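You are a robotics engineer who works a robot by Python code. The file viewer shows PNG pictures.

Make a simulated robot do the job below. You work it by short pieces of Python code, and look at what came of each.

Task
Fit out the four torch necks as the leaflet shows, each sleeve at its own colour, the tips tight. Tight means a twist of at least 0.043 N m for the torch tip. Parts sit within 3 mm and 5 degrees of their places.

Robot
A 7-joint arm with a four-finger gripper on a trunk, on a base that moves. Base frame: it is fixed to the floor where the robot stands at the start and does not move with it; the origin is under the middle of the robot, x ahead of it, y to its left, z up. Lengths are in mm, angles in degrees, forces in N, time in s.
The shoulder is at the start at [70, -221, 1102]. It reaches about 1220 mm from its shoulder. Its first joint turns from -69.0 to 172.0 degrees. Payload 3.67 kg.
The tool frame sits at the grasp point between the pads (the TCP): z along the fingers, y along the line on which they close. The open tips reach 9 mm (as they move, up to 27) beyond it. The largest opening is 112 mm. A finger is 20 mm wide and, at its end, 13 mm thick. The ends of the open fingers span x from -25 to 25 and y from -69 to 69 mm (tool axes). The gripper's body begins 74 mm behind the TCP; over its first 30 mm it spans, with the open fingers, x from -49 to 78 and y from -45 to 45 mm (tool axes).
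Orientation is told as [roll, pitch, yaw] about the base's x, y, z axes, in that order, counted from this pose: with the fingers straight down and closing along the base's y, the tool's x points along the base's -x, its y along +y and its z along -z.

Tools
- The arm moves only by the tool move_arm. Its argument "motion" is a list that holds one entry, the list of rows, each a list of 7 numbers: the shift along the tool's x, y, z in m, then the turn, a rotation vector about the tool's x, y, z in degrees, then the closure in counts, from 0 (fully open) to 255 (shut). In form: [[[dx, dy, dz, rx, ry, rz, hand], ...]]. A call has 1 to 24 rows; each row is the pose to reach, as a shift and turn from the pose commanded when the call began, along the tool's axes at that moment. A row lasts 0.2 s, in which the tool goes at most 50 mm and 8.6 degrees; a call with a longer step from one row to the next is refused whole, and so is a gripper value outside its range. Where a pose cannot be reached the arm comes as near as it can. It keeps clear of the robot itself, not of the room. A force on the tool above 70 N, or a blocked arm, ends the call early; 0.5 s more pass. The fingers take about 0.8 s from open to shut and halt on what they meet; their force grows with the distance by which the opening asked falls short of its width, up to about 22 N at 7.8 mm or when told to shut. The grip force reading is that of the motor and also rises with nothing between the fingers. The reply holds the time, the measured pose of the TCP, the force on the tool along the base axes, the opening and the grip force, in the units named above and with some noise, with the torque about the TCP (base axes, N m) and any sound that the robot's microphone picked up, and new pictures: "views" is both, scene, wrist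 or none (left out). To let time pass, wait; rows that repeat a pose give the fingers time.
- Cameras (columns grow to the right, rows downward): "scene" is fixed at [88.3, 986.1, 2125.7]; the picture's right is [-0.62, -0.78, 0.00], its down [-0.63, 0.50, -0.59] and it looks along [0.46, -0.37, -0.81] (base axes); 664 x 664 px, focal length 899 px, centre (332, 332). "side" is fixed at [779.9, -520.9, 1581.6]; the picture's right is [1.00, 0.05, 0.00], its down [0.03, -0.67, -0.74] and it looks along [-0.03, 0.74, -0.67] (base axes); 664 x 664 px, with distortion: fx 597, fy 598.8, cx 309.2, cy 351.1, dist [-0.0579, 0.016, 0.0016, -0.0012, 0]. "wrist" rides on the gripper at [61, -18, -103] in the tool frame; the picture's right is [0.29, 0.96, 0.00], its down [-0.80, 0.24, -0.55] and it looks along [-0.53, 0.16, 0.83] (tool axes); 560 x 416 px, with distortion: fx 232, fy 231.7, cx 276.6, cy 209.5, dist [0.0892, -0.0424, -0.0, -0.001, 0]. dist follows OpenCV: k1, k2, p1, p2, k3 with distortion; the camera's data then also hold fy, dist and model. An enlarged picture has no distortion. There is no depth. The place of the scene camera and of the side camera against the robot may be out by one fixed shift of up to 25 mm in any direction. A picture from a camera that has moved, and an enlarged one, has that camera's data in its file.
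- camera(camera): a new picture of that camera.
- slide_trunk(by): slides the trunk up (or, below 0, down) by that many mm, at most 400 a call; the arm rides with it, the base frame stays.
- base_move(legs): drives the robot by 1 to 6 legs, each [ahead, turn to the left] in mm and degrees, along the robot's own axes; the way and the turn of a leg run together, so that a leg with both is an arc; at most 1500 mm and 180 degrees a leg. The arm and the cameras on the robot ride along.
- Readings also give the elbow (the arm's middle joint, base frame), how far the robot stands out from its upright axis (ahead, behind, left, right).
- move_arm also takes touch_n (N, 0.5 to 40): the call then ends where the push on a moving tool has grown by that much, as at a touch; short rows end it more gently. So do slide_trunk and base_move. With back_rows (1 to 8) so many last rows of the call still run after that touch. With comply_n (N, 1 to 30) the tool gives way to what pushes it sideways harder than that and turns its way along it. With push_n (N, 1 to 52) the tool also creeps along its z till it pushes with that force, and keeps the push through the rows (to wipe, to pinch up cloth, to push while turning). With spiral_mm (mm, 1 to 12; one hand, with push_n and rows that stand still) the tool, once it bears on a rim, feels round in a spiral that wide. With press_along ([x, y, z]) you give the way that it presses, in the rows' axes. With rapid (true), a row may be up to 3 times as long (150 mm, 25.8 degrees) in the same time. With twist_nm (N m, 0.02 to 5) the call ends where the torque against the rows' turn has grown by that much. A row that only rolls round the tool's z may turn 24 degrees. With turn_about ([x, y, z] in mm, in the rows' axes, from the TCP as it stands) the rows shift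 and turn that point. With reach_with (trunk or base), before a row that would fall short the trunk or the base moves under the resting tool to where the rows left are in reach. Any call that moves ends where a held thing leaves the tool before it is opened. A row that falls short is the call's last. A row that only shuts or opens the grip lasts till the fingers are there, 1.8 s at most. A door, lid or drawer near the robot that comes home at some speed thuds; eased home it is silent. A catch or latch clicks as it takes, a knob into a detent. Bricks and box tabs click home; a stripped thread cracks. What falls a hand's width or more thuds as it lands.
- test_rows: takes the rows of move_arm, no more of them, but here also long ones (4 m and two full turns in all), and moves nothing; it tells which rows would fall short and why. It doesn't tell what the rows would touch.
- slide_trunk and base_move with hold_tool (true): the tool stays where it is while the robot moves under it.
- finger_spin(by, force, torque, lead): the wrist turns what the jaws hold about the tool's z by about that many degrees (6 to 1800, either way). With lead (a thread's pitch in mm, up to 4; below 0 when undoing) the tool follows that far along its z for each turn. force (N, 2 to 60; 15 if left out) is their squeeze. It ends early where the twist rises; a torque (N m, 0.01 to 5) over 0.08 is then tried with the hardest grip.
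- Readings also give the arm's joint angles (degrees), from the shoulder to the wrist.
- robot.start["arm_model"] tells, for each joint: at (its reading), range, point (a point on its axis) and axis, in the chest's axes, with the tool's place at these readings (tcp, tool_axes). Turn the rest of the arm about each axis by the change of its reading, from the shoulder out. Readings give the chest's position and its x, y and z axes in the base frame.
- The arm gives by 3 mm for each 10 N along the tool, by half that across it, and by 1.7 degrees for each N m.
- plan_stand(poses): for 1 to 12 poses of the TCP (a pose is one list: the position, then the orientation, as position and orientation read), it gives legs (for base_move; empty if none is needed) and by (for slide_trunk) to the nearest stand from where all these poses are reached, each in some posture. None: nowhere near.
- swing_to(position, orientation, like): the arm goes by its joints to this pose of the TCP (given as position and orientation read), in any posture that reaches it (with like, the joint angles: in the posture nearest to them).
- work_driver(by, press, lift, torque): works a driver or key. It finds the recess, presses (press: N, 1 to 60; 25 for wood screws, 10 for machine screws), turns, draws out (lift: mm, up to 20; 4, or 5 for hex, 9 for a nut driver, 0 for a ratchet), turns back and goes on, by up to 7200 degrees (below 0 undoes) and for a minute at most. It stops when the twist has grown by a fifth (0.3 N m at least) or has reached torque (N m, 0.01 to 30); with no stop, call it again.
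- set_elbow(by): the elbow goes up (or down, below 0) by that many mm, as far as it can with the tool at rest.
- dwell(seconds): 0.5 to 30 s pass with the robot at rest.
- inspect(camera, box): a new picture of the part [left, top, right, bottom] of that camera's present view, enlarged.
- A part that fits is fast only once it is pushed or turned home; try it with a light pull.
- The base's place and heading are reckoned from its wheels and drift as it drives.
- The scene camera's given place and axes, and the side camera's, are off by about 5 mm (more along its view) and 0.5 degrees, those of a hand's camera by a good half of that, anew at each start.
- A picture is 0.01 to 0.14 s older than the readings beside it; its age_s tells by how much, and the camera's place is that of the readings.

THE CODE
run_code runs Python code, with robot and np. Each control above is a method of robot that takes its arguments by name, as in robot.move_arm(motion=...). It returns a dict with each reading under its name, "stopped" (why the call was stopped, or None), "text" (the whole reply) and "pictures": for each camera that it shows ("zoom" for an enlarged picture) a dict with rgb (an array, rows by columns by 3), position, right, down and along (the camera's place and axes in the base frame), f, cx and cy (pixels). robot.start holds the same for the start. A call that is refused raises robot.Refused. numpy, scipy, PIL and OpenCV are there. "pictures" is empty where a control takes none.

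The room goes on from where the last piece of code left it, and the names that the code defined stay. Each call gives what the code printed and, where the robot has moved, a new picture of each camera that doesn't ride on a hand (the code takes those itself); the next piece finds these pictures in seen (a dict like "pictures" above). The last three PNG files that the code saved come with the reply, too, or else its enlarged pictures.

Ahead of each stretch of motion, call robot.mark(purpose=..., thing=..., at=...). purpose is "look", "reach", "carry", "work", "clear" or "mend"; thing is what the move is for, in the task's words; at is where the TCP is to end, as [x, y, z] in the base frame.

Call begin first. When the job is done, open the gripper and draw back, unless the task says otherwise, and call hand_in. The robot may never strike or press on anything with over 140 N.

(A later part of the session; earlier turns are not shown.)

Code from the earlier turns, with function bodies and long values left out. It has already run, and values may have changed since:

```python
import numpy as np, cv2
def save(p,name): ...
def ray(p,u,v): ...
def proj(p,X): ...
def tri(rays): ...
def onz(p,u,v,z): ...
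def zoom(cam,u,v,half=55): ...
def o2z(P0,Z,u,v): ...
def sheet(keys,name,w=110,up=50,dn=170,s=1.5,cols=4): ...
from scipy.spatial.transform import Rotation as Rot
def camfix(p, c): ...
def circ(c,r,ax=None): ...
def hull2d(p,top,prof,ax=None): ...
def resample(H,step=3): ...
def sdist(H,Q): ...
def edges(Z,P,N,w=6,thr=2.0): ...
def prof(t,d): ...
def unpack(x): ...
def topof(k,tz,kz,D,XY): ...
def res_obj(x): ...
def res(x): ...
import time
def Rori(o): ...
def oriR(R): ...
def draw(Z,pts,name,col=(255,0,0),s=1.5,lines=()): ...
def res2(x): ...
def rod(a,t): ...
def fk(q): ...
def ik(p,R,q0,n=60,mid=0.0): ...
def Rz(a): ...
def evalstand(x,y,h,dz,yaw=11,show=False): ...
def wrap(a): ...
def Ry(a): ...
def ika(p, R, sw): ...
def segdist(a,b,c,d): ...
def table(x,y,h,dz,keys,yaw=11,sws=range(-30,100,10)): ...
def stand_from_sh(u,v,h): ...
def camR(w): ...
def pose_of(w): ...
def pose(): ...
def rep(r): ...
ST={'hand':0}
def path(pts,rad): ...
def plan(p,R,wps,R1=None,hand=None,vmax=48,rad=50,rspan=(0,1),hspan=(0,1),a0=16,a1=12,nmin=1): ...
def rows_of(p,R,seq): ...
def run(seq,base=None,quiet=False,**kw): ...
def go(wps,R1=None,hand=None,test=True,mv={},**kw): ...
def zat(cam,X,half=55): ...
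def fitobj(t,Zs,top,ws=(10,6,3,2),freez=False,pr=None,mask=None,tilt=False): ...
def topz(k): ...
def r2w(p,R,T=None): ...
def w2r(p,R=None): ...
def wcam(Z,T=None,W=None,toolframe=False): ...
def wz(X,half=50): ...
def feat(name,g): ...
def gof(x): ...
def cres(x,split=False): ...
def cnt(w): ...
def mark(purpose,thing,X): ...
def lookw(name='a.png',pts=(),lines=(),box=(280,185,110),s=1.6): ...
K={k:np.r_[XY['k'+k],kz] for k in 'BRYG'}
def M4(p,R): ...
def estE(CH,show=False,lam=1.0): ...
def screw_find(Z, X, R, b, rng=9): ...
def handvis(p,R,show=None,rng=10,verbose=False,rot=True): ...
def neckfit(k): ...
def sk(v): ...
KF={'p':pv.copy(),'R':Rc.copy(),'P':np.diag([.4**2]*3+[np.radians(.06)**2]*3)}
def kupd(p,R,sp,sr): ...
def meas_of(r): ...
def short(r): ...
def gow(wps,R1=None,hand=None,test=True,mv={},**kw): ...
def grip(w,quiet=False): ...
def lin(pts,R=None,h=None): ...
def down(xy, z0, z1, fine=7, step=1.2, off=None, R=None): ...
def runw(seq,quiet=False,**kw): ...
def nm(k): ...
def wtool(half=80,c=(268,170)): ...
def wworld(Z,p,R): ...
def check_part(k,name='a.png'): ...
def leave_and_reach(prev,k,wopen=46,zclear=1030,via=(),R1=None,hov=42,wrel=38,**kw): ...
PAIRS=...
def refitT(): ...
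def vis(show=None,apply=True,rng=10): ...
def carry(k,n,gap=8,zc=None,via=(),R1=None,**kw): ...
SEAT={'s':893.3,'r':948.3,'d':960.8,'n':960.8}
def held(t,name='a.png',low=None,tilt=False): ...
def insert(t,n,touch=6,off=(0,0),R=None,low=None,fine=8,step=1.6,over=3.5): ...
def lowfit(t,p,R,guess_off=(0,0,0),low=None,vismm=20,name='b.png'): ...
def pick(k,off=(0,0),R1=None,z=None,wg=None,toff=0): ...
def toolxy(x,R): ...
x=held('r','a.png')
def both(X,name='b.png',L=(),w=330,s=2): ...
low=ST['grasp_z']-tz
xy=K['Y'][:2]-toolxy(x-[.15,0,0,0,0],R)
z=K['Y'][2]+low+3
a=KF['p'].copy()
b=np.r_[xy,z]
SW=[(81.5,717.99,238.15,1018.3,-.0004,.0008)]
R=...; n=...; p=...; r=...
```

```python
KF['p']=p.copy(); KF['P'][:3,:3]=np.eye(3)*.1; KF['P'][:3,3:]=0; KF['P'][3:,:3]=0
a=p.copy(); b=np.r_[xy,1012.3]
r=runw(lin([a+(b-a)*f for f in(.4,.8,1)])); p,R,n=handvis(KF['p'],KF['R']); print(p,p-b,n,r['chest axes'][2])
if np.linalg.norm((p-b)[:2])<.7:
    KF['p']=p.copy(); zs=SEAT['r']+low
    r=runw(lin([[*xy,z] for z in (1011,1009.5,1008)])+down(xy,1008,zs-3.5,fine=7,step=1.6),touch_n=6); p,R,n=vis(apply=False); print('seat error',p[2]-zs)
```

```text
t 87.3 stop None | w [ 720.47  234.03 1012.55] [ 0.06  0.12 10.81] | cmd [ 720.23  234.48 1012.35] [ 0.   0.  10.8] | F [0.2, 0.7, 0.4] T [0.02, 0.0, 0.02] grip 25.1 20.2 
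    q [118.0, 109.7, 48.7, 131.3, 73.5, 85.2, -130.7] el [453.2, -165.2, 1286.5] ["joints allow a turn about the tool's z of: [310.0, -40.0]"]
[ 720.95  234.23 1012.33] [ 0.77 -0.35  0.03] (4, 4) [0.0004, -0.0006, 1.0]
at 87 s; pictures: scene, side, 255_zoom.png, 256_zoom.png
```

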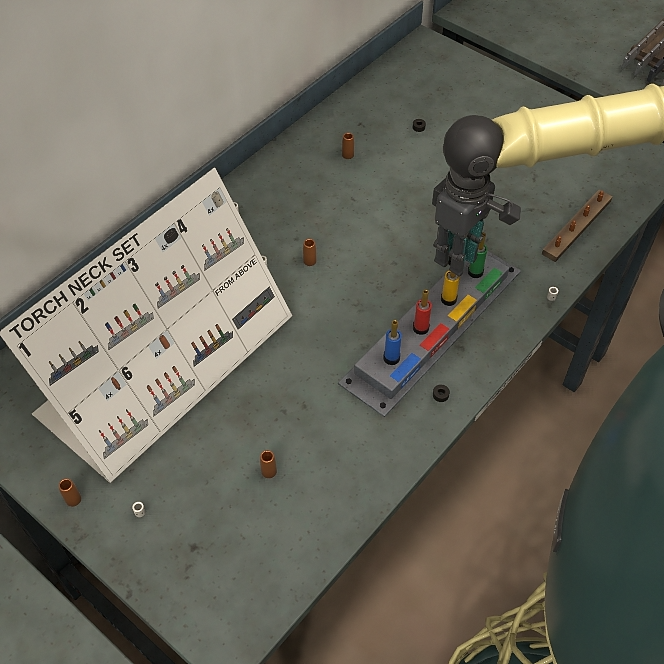

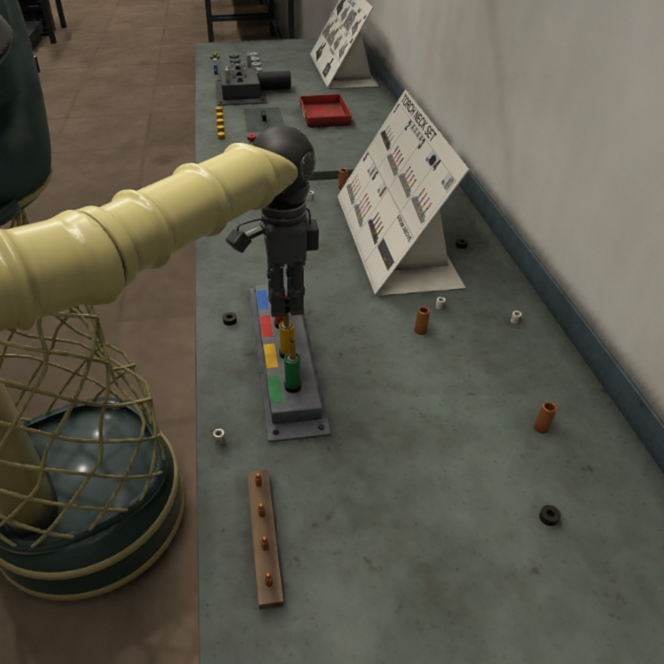

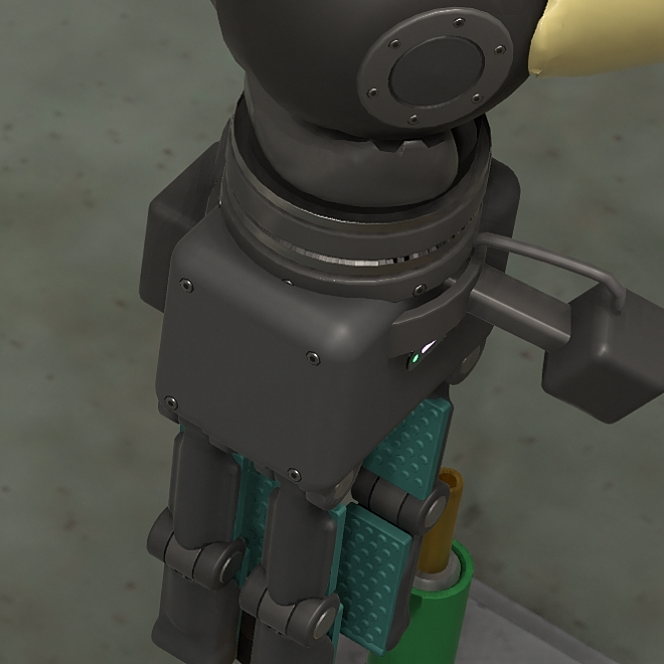

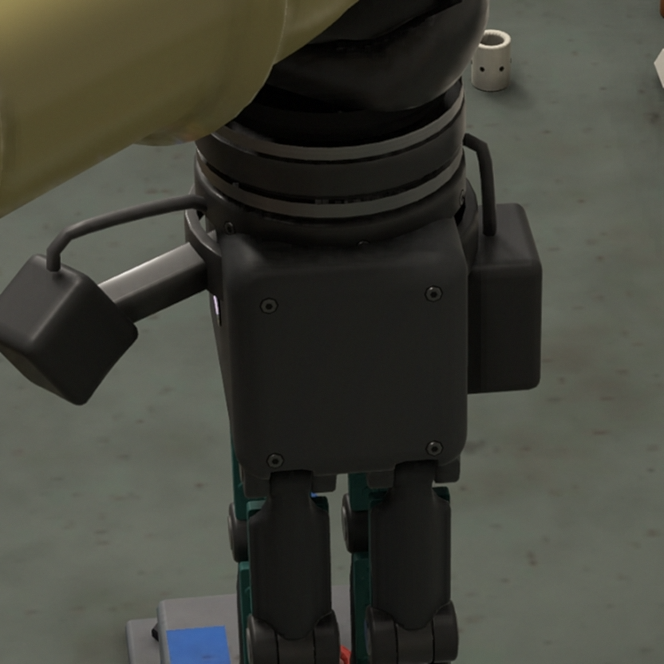

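```python
KF['p']=(p*.7+KF['p']*.3); zs=SEAT['r']+low
r=runw(lin([[*xy,z] for z in (1011.5,1010,1008)])+down(xy,1008,zs-3.5,fine=7,step=1.6),touch_n=6); p,R,n=vis(apply=False); print('seat error',p[2]-zs)
both(K['Y']+[0,0,-20])
```

```text
t 90.6 stop stopped in row 11: the force on the tool changed by as much as was asked; the commanded pose now lies on the row's line, as far along as the tool got | w [719.9  233.56 977.12] [ 0.07  0.11 10.93] | cmd [720.18 234.58 977.12] [ 0.   0.  10.8] | F [-1.0, 1.4, 2.0] T [0.01, 0.05, 0.03] grip 25.1 20.4 
    q [116.8, 108.4, 44.5, 129.8, 70.9, 80.5, -130.1] el [461.5, -163.6, 1288.5] ["joints allow a turn about the tool's z of: [320.0, -40.0]", "stopped in row 11: the force on the tool changed by as much as was asked; the commanded pose now lies on the row's line, as far along as the tool got"]
  vis [720.47 234.03 976.18] [ 0.11  0.01 10.66] (4, 4) minus cmd [ 0.29 -0.55 -0.95] minus w [ 0.57  0.47 -0.95]
seat error -0.24151931790265735
at 91 s; pictures: scene, side, b.png
```

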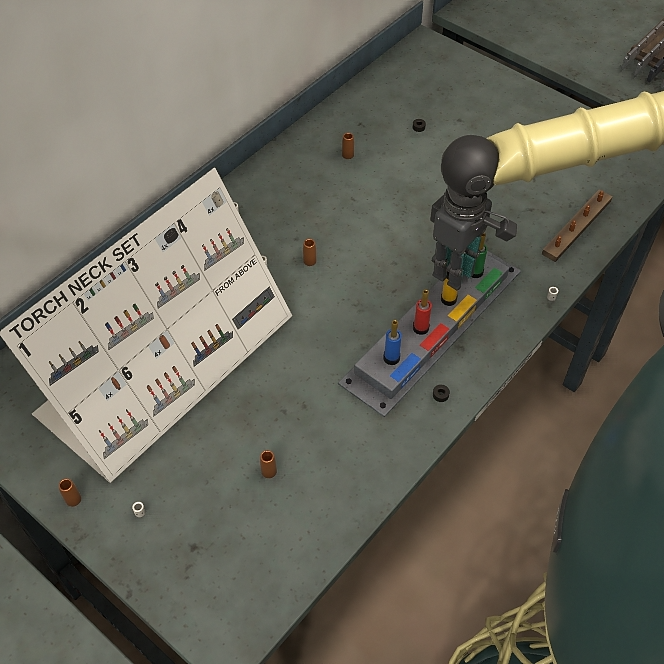

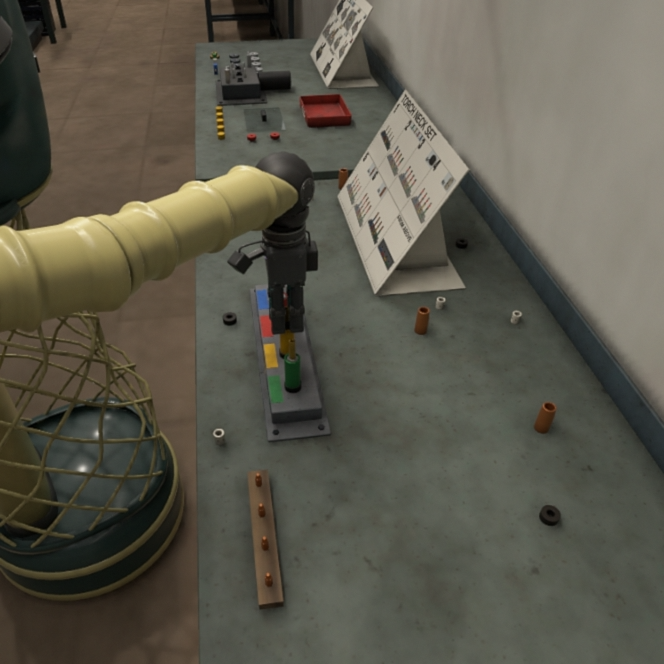

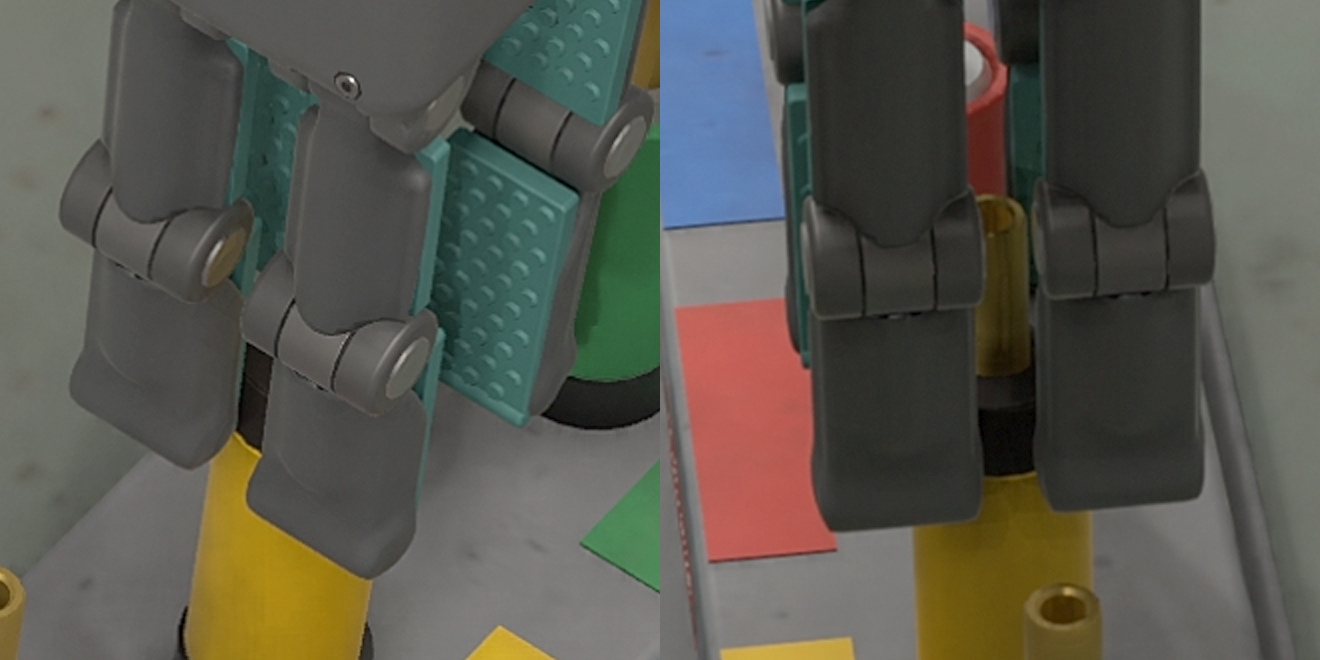

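```python
def plan(p,R,wps,R1=None,hand=None,vmax=48,rad=50,rspan=(0,1),hspan=(0,1),a0=None,a1=None,nmin=1):
    R1=R if R1 is None else R1; hand=ST['hand'] if hand is None else hand
    P,s=path([p]+list(wps),rad); L=s[-1]; rv=Rot.from_matrix(R.T@R1).as_rotvec(); ang=np.degrees(np.linalg.norm(rv))
    UP=np.array([10,20,31,41]+[48]*99) if a0 is None else a0*np.arange(1,100)
    DN=np.array([2.5,5,8,12,18,26,36]+[48]*99) if a1 is None else a1*np.arange(1,100)
    for n in range(nmin,90):
        v=np.minimum(np.minimum(UP[:n],DN[:n][::-1]),vmax).astype(float)
        if v.sum()<L: continue
        f=np.cumsum(v)/v.sum(); g=np.clip((f-rspan[0])/(rspan[1]-rspan[0]),0,1)
        if np.diff(np.r_[0,g]).max()*ang<=8.3: break
    h=np.clip((f-hspan[0])/(hspan[1]-hspan[0]),0,1); out=[]
    for fi,gi,hi in zip(f,g,h):
        X=np.array([np.interp(fi*L,s,P[:,j]) for j in range(3)])
        out.append((X,R@Rot.from_rotvec(rv*gi).as_matrix(),int(round(ST['hand']+(hand-ST['hand'])*hi))))
    return out
def vis(show=None,apply=True,rng=12):
    p,R,n=handvis((KF['p']+ST['w'][0])/2,KF['R'],show,rng); print('  vis',p,oriR(R),n,'minus cmd',p-KF['p'],'minus w',p-ST['w'][0],'tilt',ST['r']['chest axes'][2][:2])
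    if min(n)>=3 and ST.get('last_vis')!=ST['r']['t']:
        ST['last_vis']=ST['r']['t']; PAIRS.append((w2r(ST['w'][0]),p)); refitT(); ST['w']=meas_of(ST['r'])
    if apply and min(n)>=2: kupd(p,R,.6,.25); KF['p']=.6*p+.4*KF['p']
    return p,R,n
KF['p'][2]=976.3
R3=Rori([0,0,-5])
leave_and_reach('black insulating ring','r3',zclear=1020,hov=52,wopen=48,wrel=40,R1=R3,rspan=(.15,.8)); check_part('r3')
```

```text
t 97.0 stop stopped in row 20: the arm was blocked; the commanded pose is now the measured one | w [1082.32  -10.99  883.82] [ 1.48  2.48 -3.88] | cmd [1081.86  -10.53  879.71] [ 1.48  2.48 -3.88] | F [3.1, -3.1, 13.7] T [-0.49, -0.28, 0.0] grip 51.9 5.7 
    q [112.7, 81.1, 34.4, 66.0, 108.4, 62.9, -163.1] el [647.3, -47.6, 1355.5] ["joints allow a turn about the tool's z of: [360.0, 0.0]", 'stops so far: 1', 'stopped in row 20: the arm was blocked; the commanded pose is now the measured one']
  vis [1081.78  -11.38  883.49] [ 1.54  2.36 -4.01] (4, 4) minus cmd [-0.08 -0.85  3.77] minus w [-0.54 -0.39 -0.34] tilt [0.0194, -0.0329]
  wrist sees r3 off by [ 0.68 -0.42] [0.17]
at 97 s; pictures: scene, side, a.png
```

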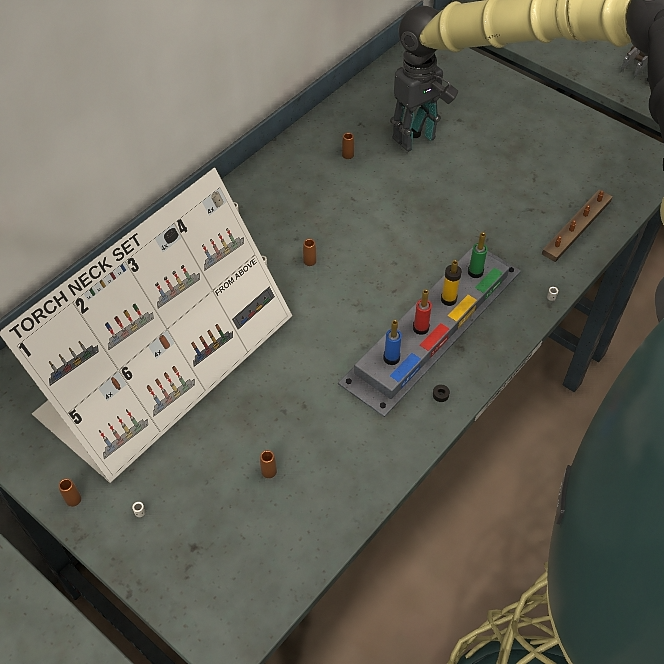

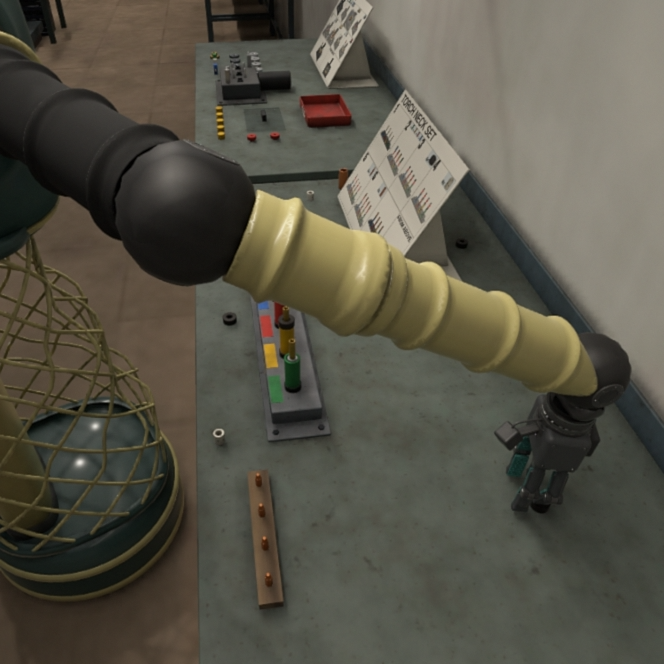

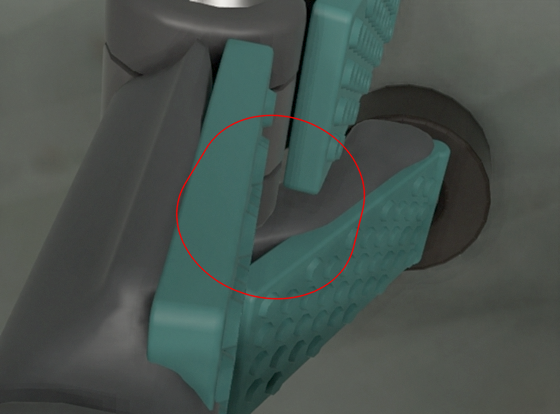

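```python
r=ST['r']; print(r['text'])
q=np.array(r['joint angles']); P_,Q_,pts,_=fk(q); CA=np.array(r['chest axes']).T; cp=np.array(r['chest position'])
print('fk tilted',cp+CA@P_,oriR(CA@Q_)); print('untilted',np.array([89.7,459.8,1377])+Rz(34.3)@P_,oriR(Rz(34.3)@Q_))
save(robot.inspect(camera='side',box=[480,450,590,560])['pictures']['zoom'],'a.png')
save(robot.inspect(camera='side',box=[0,380,240,620])['pictures']['zoom'],'b.png')
save(robot.inspect(camera='scene',box=[365,70,475,180])['pictures']['zoom'],'c.png')
```

```text
t: 97.0
position: [1083.5, -16.3, 884.8]
orientation: [1.4, 2.4, -4.1]
force: [3.1, -3.1, 13.7]
ft_torque: [-0.49, -0.28, 0.0]
grip_width: 51.9
finger_force: 5.7
joint angles: [112.7, 81.1, 34.4, 66.0, 108.4, 62.9, -163.1]
elbow: [647.3, -47.6, 1355.5]
joints allow a turn about the tool's z of: [360.0, 0.0]
trunk travel left (down, up): [-791.0, 49.0]
robot x, y, heading: [89.5, 462.4, 34.3]
stands out: [621.0, 280.0, 301.0, 1024.0]
chest position: [116.4, 414.5, 1345.9]
chest axes: [[0.827, 0.5622, 0.0025], [-0.5618, 0.8264, 0.0381], [0.0194, -0.0329, 0.9993]]
stops so far: 1
stopped in row 20: the arm was blocked; the commanded pose is now the measured one
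fk tilted [1084.06  -18.21  884.87] [ 1.53  2.43 -4.14]
untilted [1066.74   14.04  949.29] [-0.27  1.18 -4.1 ]
at 97 s; pictures: a.png, b.png, c.png
```

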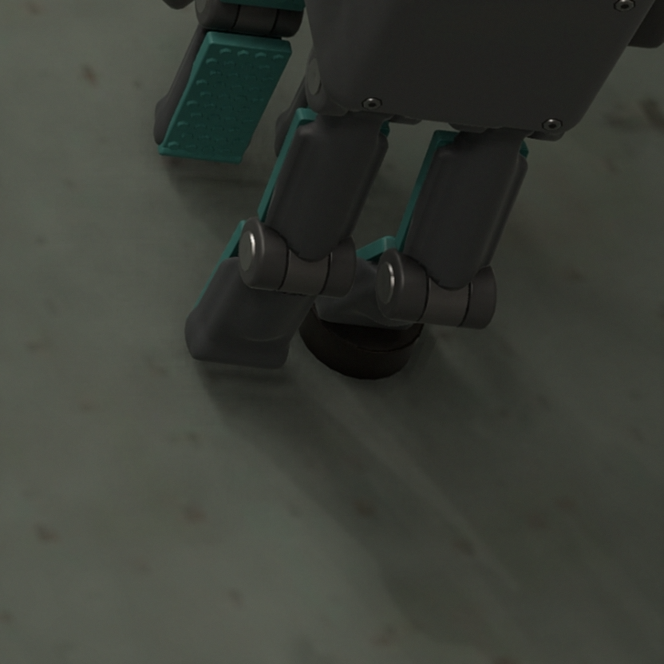

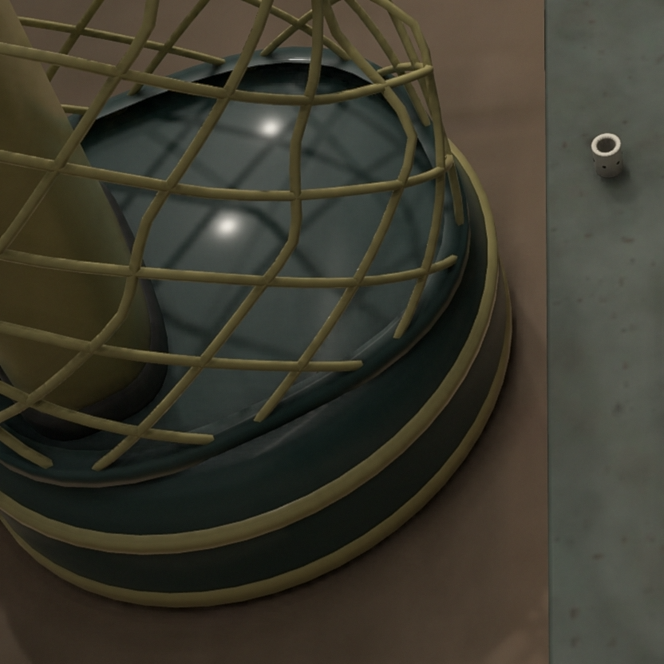

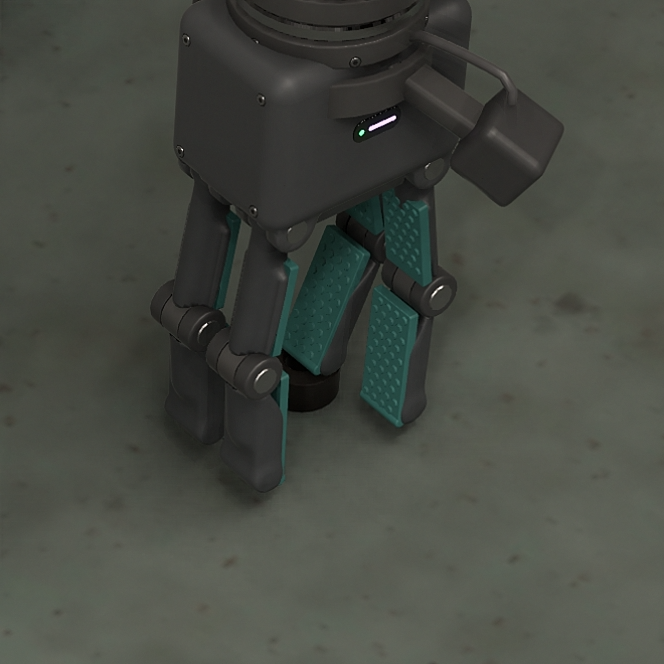

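```python
RIGHT=np.array([.564,-.826,0])
def raw(ds,h=None,**kw):
    R=ST['w'][1]; h=ST['hand'] if h is None else h
    r=robot.move_arm(motion=[[[*map(float,R.T@np.array(d,float)/1000),0,0,0,h] for d in ds]],views='wrist',**kw); ST['r']=r; ST['w']=meas_of(r)
    stat(r); return r
def stat(r):
    q=np.array(r['joint angles']); P_,Q_,_,_=fk(q); tr=r['trunk travel left (down, up)'][1]
    print('t',r['t'],r['stopped'],'w',ST['w'][0],oriR(ST['w'][1]),'F',r['force'],'T',r['ft_torque'],'grip',r['grip_width'],r['finger_force'],'\n   tilt',r['chest axes'][2][:2],'trunk up',tr,'untilted',np.array([89.7,459.8,1391-tr])+Rz(34.3)@P_,oriR(Rz(34.3)@Q_),'q',q,'el',r['elbow'],r['robot x, y, heading'])
print(ST['hand'])
mark('mend','the tilted robot',ST['w'][0]+[0,0,-2])
r=raw([RIGHT*1.5+[0,0,-2]])
```

```text
146
t 97.8 None w [1097.3   -16.84  887.94] [ 2.32  1.45 -4.11] F [-0.3, 0.7, 4.9] T [-0.06, 0.02, 0.01] grip 48.0 0.1 
   tilt [0.0136, -0.0202] trunk up 50.0 untilted [1086.23   -1.93  908.35] [ 1.15  0.54 -4.43] q [  94.4   81.1   55.1   60.1  108.4   64.5 -167. ] el [649.1, -41.2, 1330.2] [89.5, 462.5, 34.4]
at 98 s; pictures: scene, side
```

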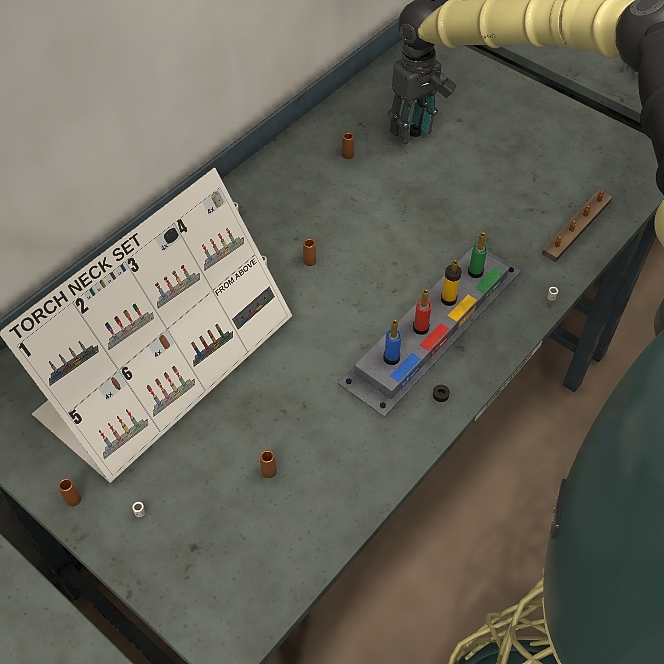

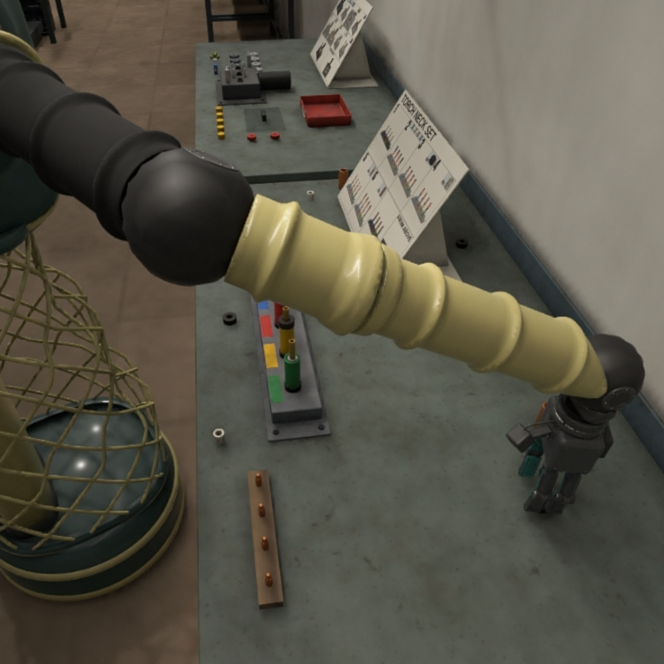

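```python
ch=np.array([89.7,459.8,1341]); 
for sw in (80,70,60,50,40,30,20):
    a=ika(Rz(-34.3)@(np.array([1090,-10,900])-ch),Rz(-34.3)@Rori([0,0,-4.3]),sw); print(sw,a[0].round(),'elbow chest',a[2].round(),'z',round(a[2][2]+ch[2]))
mark('mend','the tilted robot',ST['w'][0])
r=robot.set_elbow(by=190); ST['r']=r; ST['w']=meas_of(r); stat(r); print(r['text'][-300:])
```

```text
80 [  38.   80.  126.   59.   91.   73. -166.] elbow chest [ 159. -729.  -79.] z 1262
70 [  67.   82.   89.   59.  100.   68. -166.] elbow chest [ 171. -731.  -44.] z 1297
60 [  95.   80.   52.   59.  109.   63. -168.] elbow chest [ 189. -729.  -12.] z 1329
50 [ 110.   76.   28.   59.  119.   58. -170.] elbow chest [ 211. -723.   18.] z 1359
40 [ 116.   72.   14.   59.  130.   54. -174.] elbow chest [ 236. -714.   43.] z 1384
30 [ 118.   67.    3.   59.  141.   50. -178.] elbow chest [ 264. -701.   64.] z 1405
20 [118.  63.  -6.  59. 153.  48. 176.] elbow chest [ 294. -685.   79.] z 1420
t 98.5 None w [1097.24  -18.35  887.58] [ 2.25  1.42 -4.18] F [-0.3, 1.0, 4.5] T [-0.06, 0.04, -0.03] grip 48.0 0.0 
   tilt [0.0132, -0.0194] trunk up 50.0 untilted [1086.75   -3.08  907.49] [ 1.21  0.54 -4.42] q [  94.2   81.    55.1   59.8  108.7   64.4 -167.3] el [647.5, -42.6, 1331.3] [89.5, 462.5, 34.4]
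s far as the arm can: row 1
trunk travel left (down, up): [-790.0, 50.0]
robot x, y, heading: [89.5, 462.5, 34.4]
stands out: [625.0, 280.0, 301.0, 1038.0]
chest position: [108.1, 432.8, 1344.7]
chest axes: [[0.8266, 0.5628, 0.0], [-0.5627, 0.8263, 0.0235], [0.0132, -0.0194, 0.9997]]
stops so far: 1
at 99 s; pictures: scene, side
```

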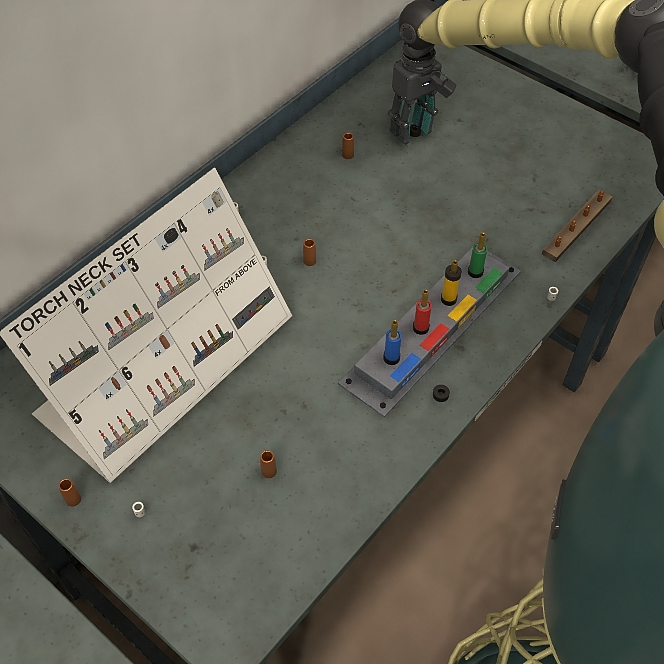

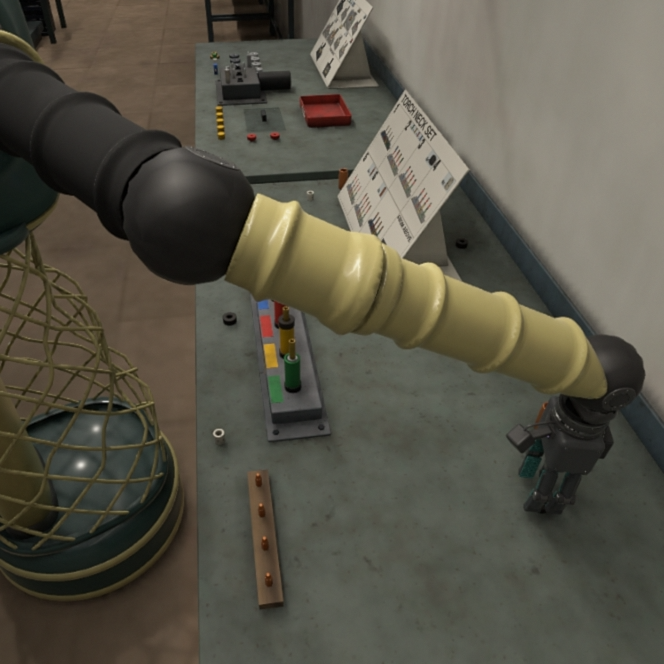

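```python
d=RIGHT*1.0+[0,0,-1.0]
r=raw([d*a for a in (1.5,3.5,5.5,7)],touch_n=10)
save(robot.inspect(camera='side',box=[480,450,590,560])['pictures']['zoom'],'a.png')
```

```text
t 100.0 stopped in row 4: the force on the tool changed by as much as was asked; the commanded pose now lies on the row's line, as far along as the tool got w [1102.31  -19.14  885.5 ] [ 1.87  1.39 -4.32] F [-2.0, 0.3, 4.7] T [-0.09, 0.03, -0.05] grip 48.2 0.1 
   tilt [0.0099, -0.0142] trunk up 49.0 untilted [1094.85  -10.25  898.05] [ 1.13  0.69 -4.52] q [  77.2   80.4   75.    56.3  105.7   66.5 -168.6] el [655.1, -40.7, 1308.5] [89.5, 462.5, 34.4]
at 100 s; pictures: scene, side, a.png
```

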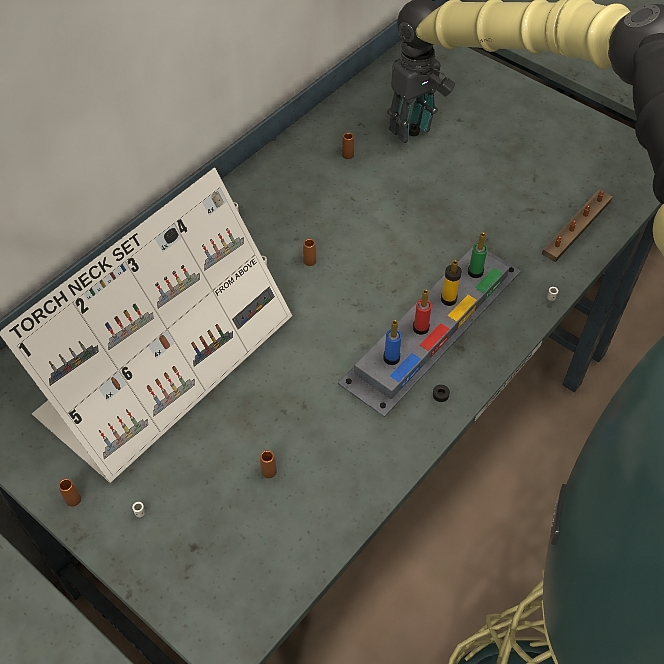

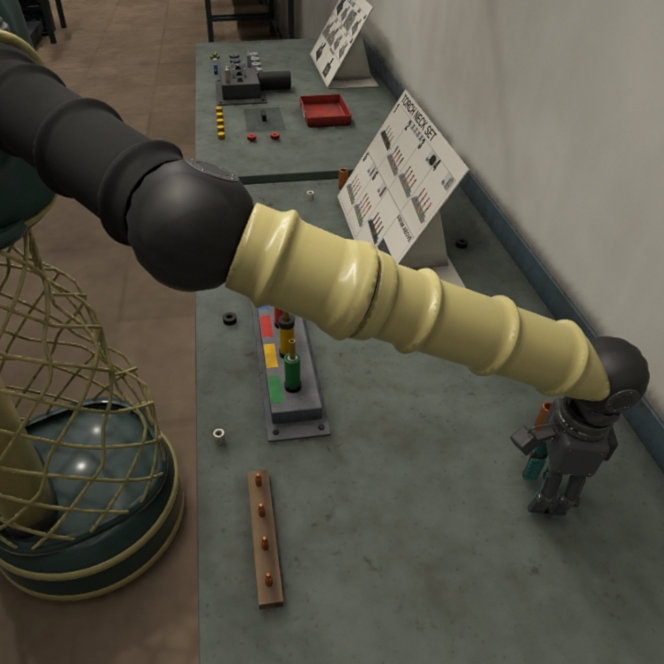

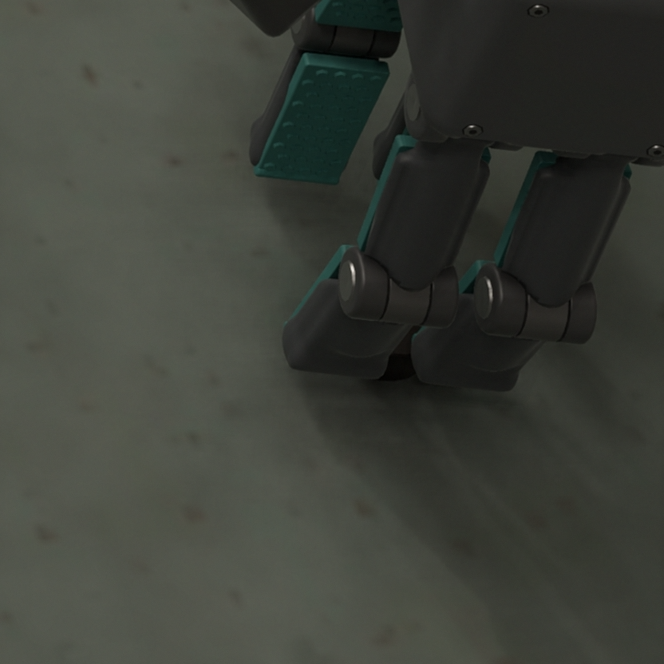

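```python
r=raw([d*a for a in list(np.arange(1,10.1,1))+[10,10,10,10]],touch_n=14); print(r.get('mean force'))
save(robot.inspect(camera='scene',box=[365,70,475,180])['pictures']['zoom'],'a.png')
```

```text
t 103.2 None w [1106.12  -28.72  876.43] [ 1.76  1.3  -4.61] F [-0.8, -1.2, 4.9] T [-0.17, 0.01, -0.05] grip 50.1 0.7 
   tilt [0.0135, -0.02] trunk up 49.0 untilted [1095.13  -14.36  901.95] [ 0.61  0.33 -4.65] q [  38.4   79.4  126.9   56.6   91.5   73.8 -167.1] el [634.4, -48.3, 1258.1] [89.5, 462.5, 34.4]
[-1.37, -0.51, 5.55]
at 103 s; pictures: scene, side, a.png
```

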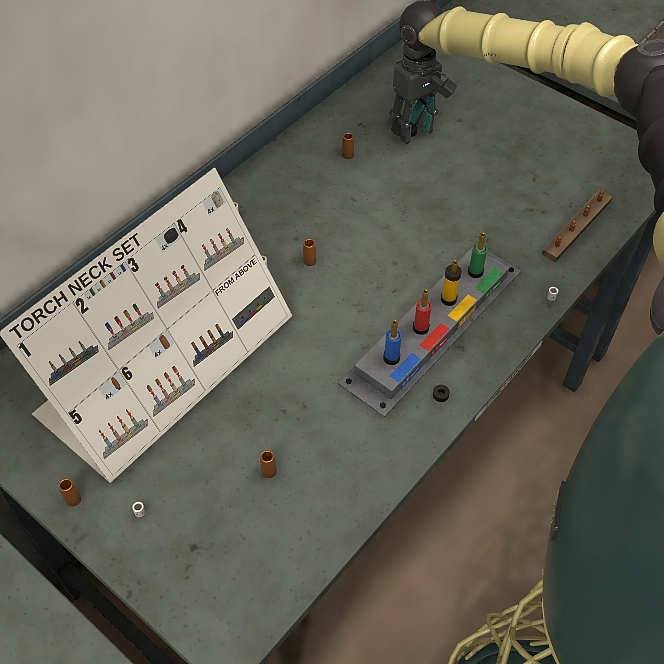

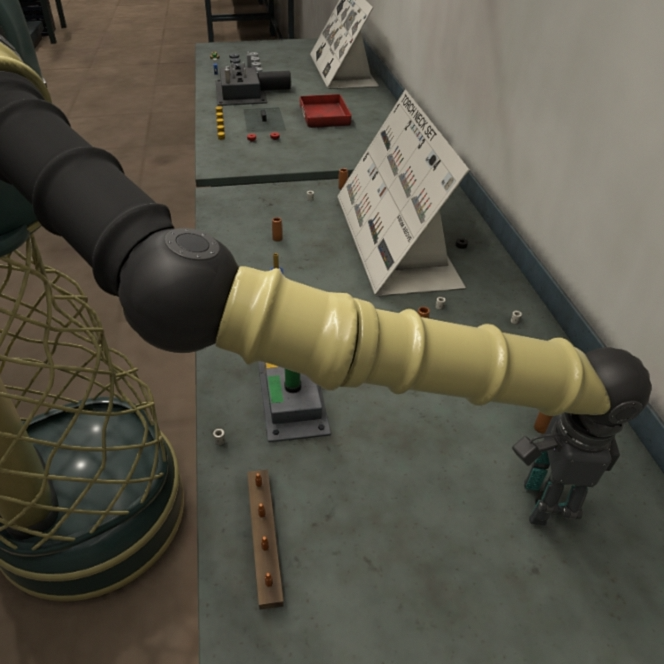

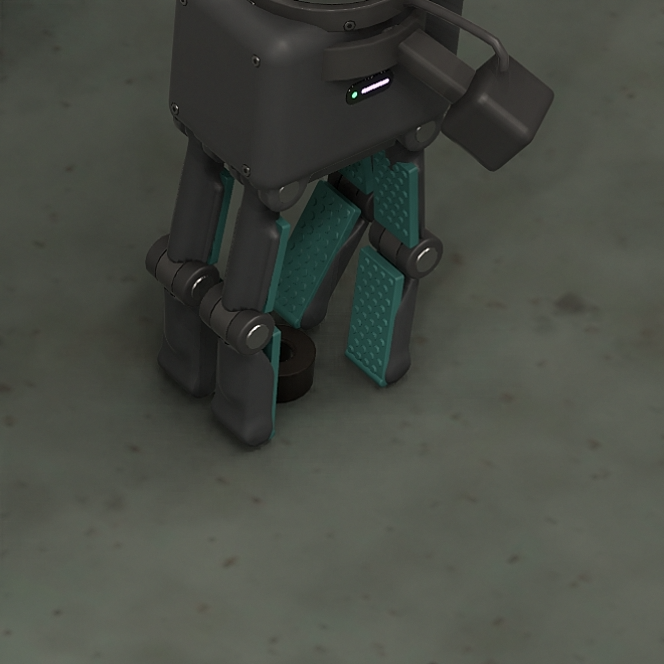

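```python
r=raw([RIGHT*.5+[0,0,-1]]+[RIGHT*1+[0,0,-2]]*12); print(r.get('mean force'))
save(robot.inspect(camera='scene',box=[365,70,475,180])['pictures']['zoom'],'a.png')
save(robot.inspect(camera='side',box=[490,450,600,560])['pictures']['zoom'],'b.png')
```

```text
t 105.9 None w [1105.68  -30.28  876.15] [ 1.49  1.16 -4.55] F [1.5, 0.0, 8.6] T [-0.19, -0.02, -0.03] grip 50.1 1.2 
   tilt [0.0066, -0.0099] trunk up 53.0 untilted [1100.27  -24.88  886.04] [ 0.95  0.79 -4.65] q [  38.9   77.7  126.9   52.7   91.6   74.1 -169.8] el [641.1, -38.8, 1243.3] [89.5, 462.5, 34.4]
[0.13, -0.11, 8.17]
at 106 s; pictures: scene, side, a.png, b.png
```

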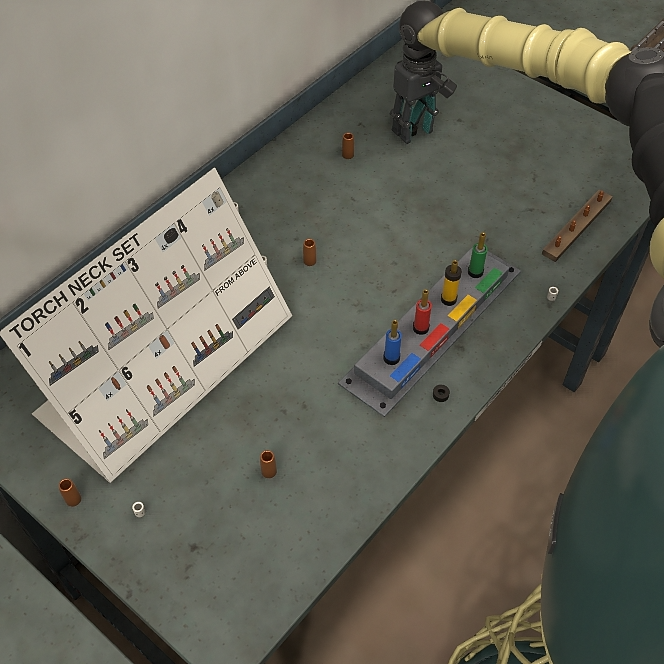

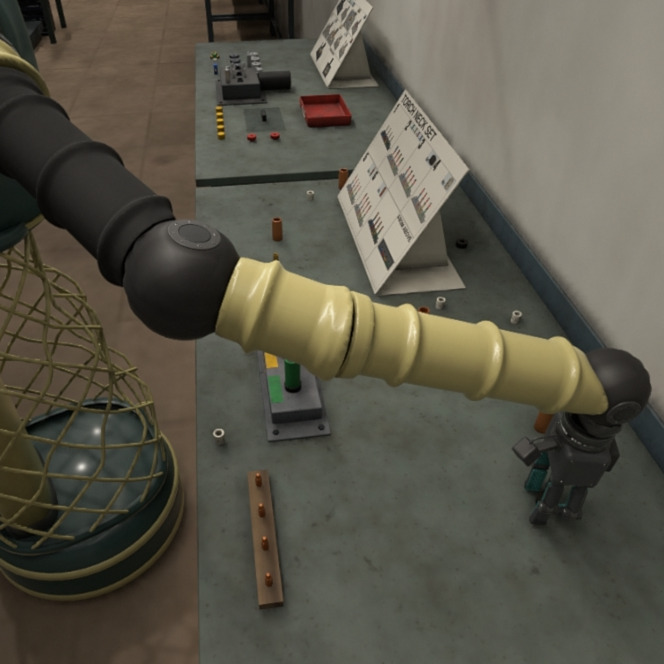

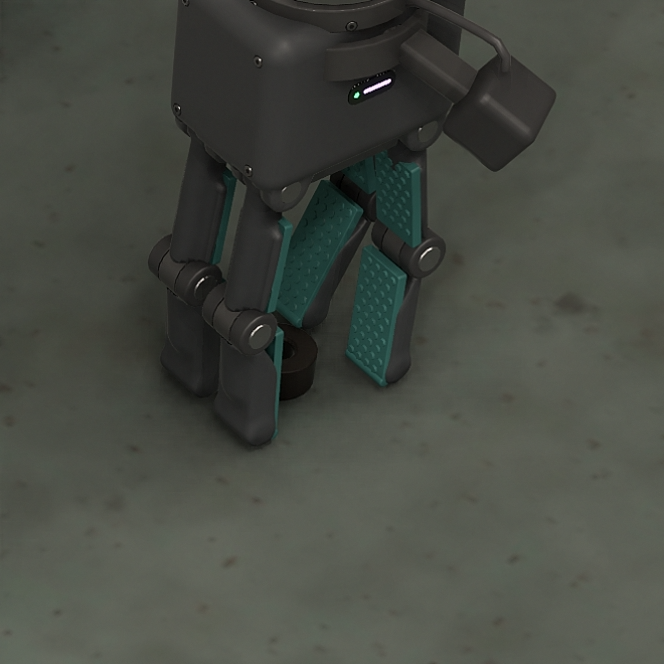

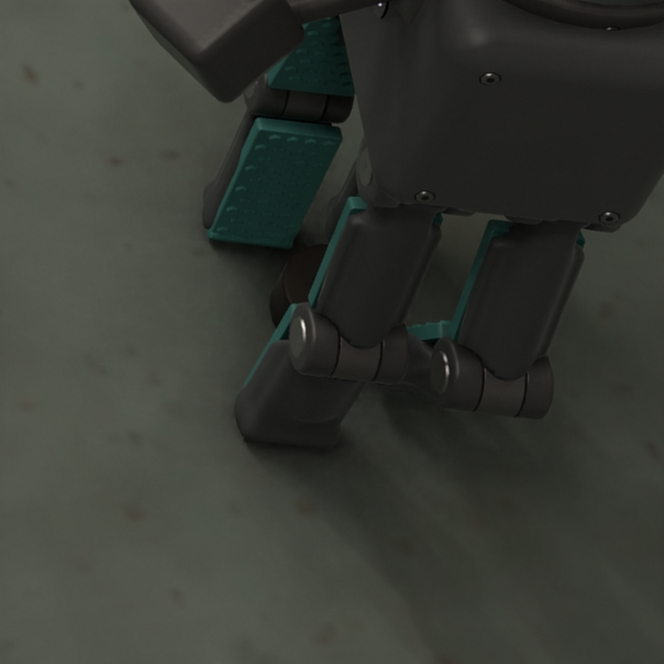

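```python
r=raw([RIGHT*.3+[0,0,-.2]]*6); print(r.get('mean force'))
if np.hypot(*r['chest axes'][2][:2])>.002:
    r=raw([[0,0,0]]*6); print(r.get('mean force'))
Q=lookw('a.png')
```

```text
t 107.2 None w [1105.7   -30.52  876.14] [ 1.46  1.26 -4.64] F [-1.2, -0.7, 8.6] T [-0.21, 0.08, -0.04] grip 50.1 1.2 
   tilt [0.0058, -0.009] trunk up 53.0 untilted [1101.19  -25.84  884.85] [ 0.97  0.92 -4.7 ] q [  39.1   77.4  126.9   52.1   91.5   74.3 -170.1] el [645.1, -38.6, 1241.4] [89.5, 462.5, 34.4]
[-1.54, -0.24, 8.65]
t 108.5 None w [1105.7   -30.52  876.14] [ 1.46  1.26 -4.65] F [-1.1, 0.0, 9.1] T [-0.2, 0.08, -0.06] grip 50.1 0.9 
   tilt [0.0053, -0.0084] trunk up 53.0 untilted [1101.99  -26.8   884.75] [ 1.01  0.87 -4.82] q [  39.2   77.3  126.9   51.8   91.5   74.3 -170.2] el [643.1, -35.9, 1242.2] [89.5, 462.6, 34.4]
[-1.61, -0.33, 8.83]
at 109 s; pictures: scene, side, a.png
```

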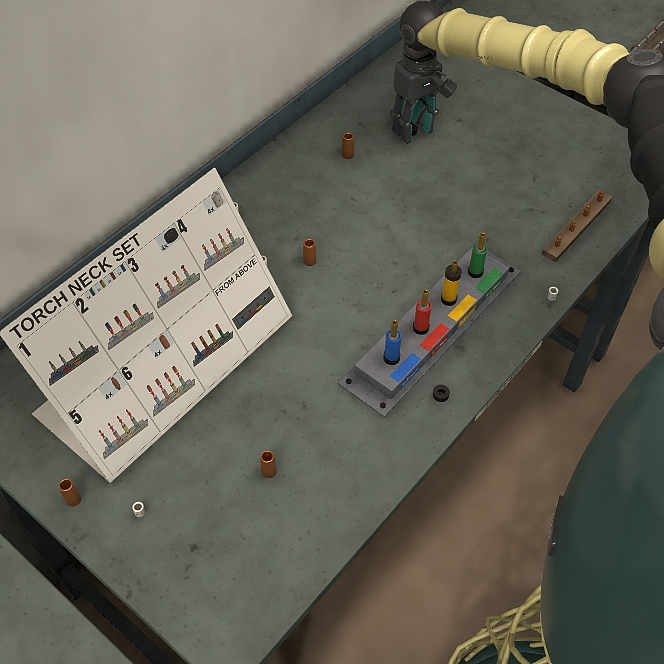

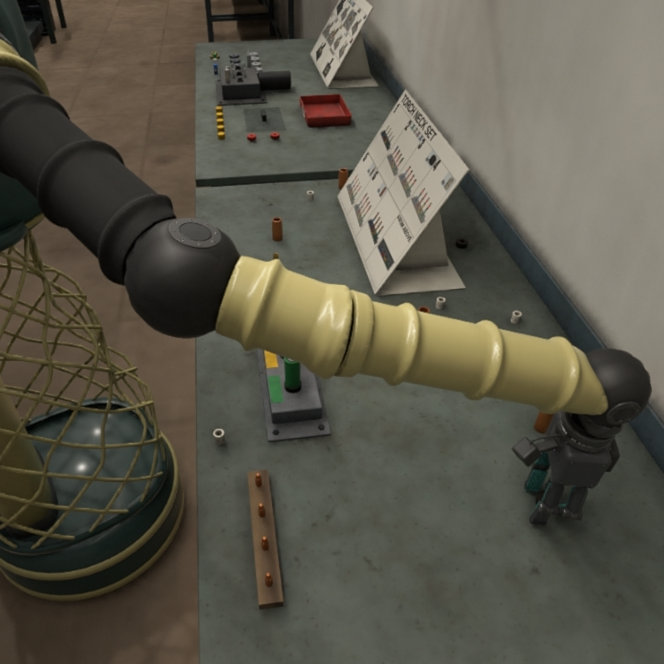

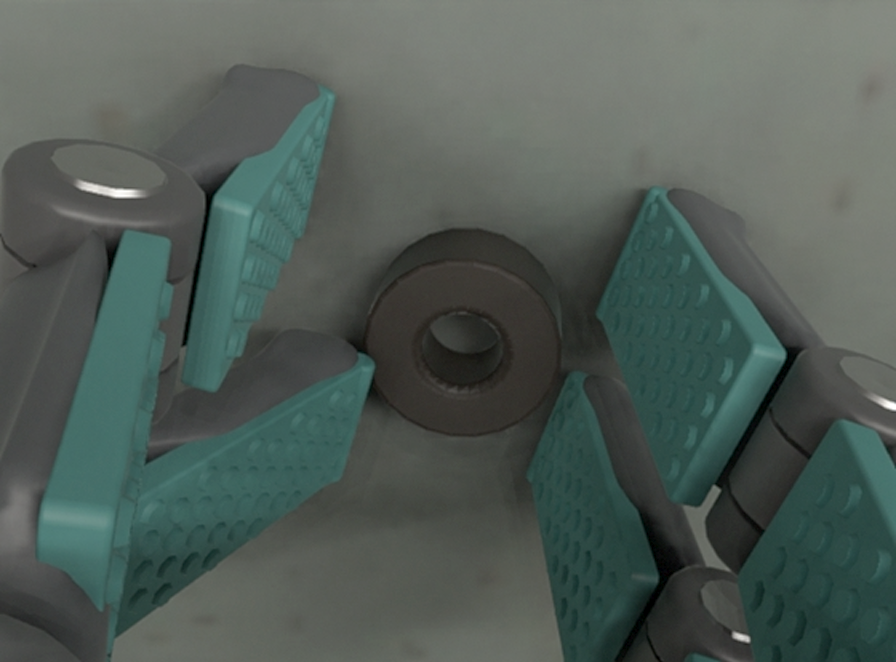

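```python
mark('mend','the tilted robot',ST['w'][0])
r=robot.base_move(legs=[[60,-16]],hold_tool=True,touch_n=16); ST['r']=r; ST['w']=meas_of(r); print(r['text'])
```

```text
t: 110.9
position: [1099.3, -55.7, 875.9]
orientation: [1.3, 0.6, -5.8]
force: [1.0, 1.2, 5.7]
ft_torque: [-0.16, -0.08, 0.01]
grip_width: 47.8
finger_force: 0.1
joint angles: [39.2, 77.6, 127.6, 56.2, 89.3, 74.1, -167.7]
elbow: [625.8, -61.9, 1245.2]
trunk travel left (down, up): [-786.0, 54.0]
robot x, y, heading: [96.9, 462.1, 31.4]
stands out: [638.0, 280.0, 301.0, 1028.0]
chest position: [112.8, 445.0, 1340.2]
chest axes: [[0.8546, 0.5193, 0.0001], [-0.5192, 0.8545, 0.0178], [0.0092, -0.0152, 0.9998]]
stops so far: 1
stopped in leg 1: the force on the tool changed by as much as was asked; the commanded pose now lies on the row's line, as far along as the tool got
at 111 s; pictures: scene, side
```

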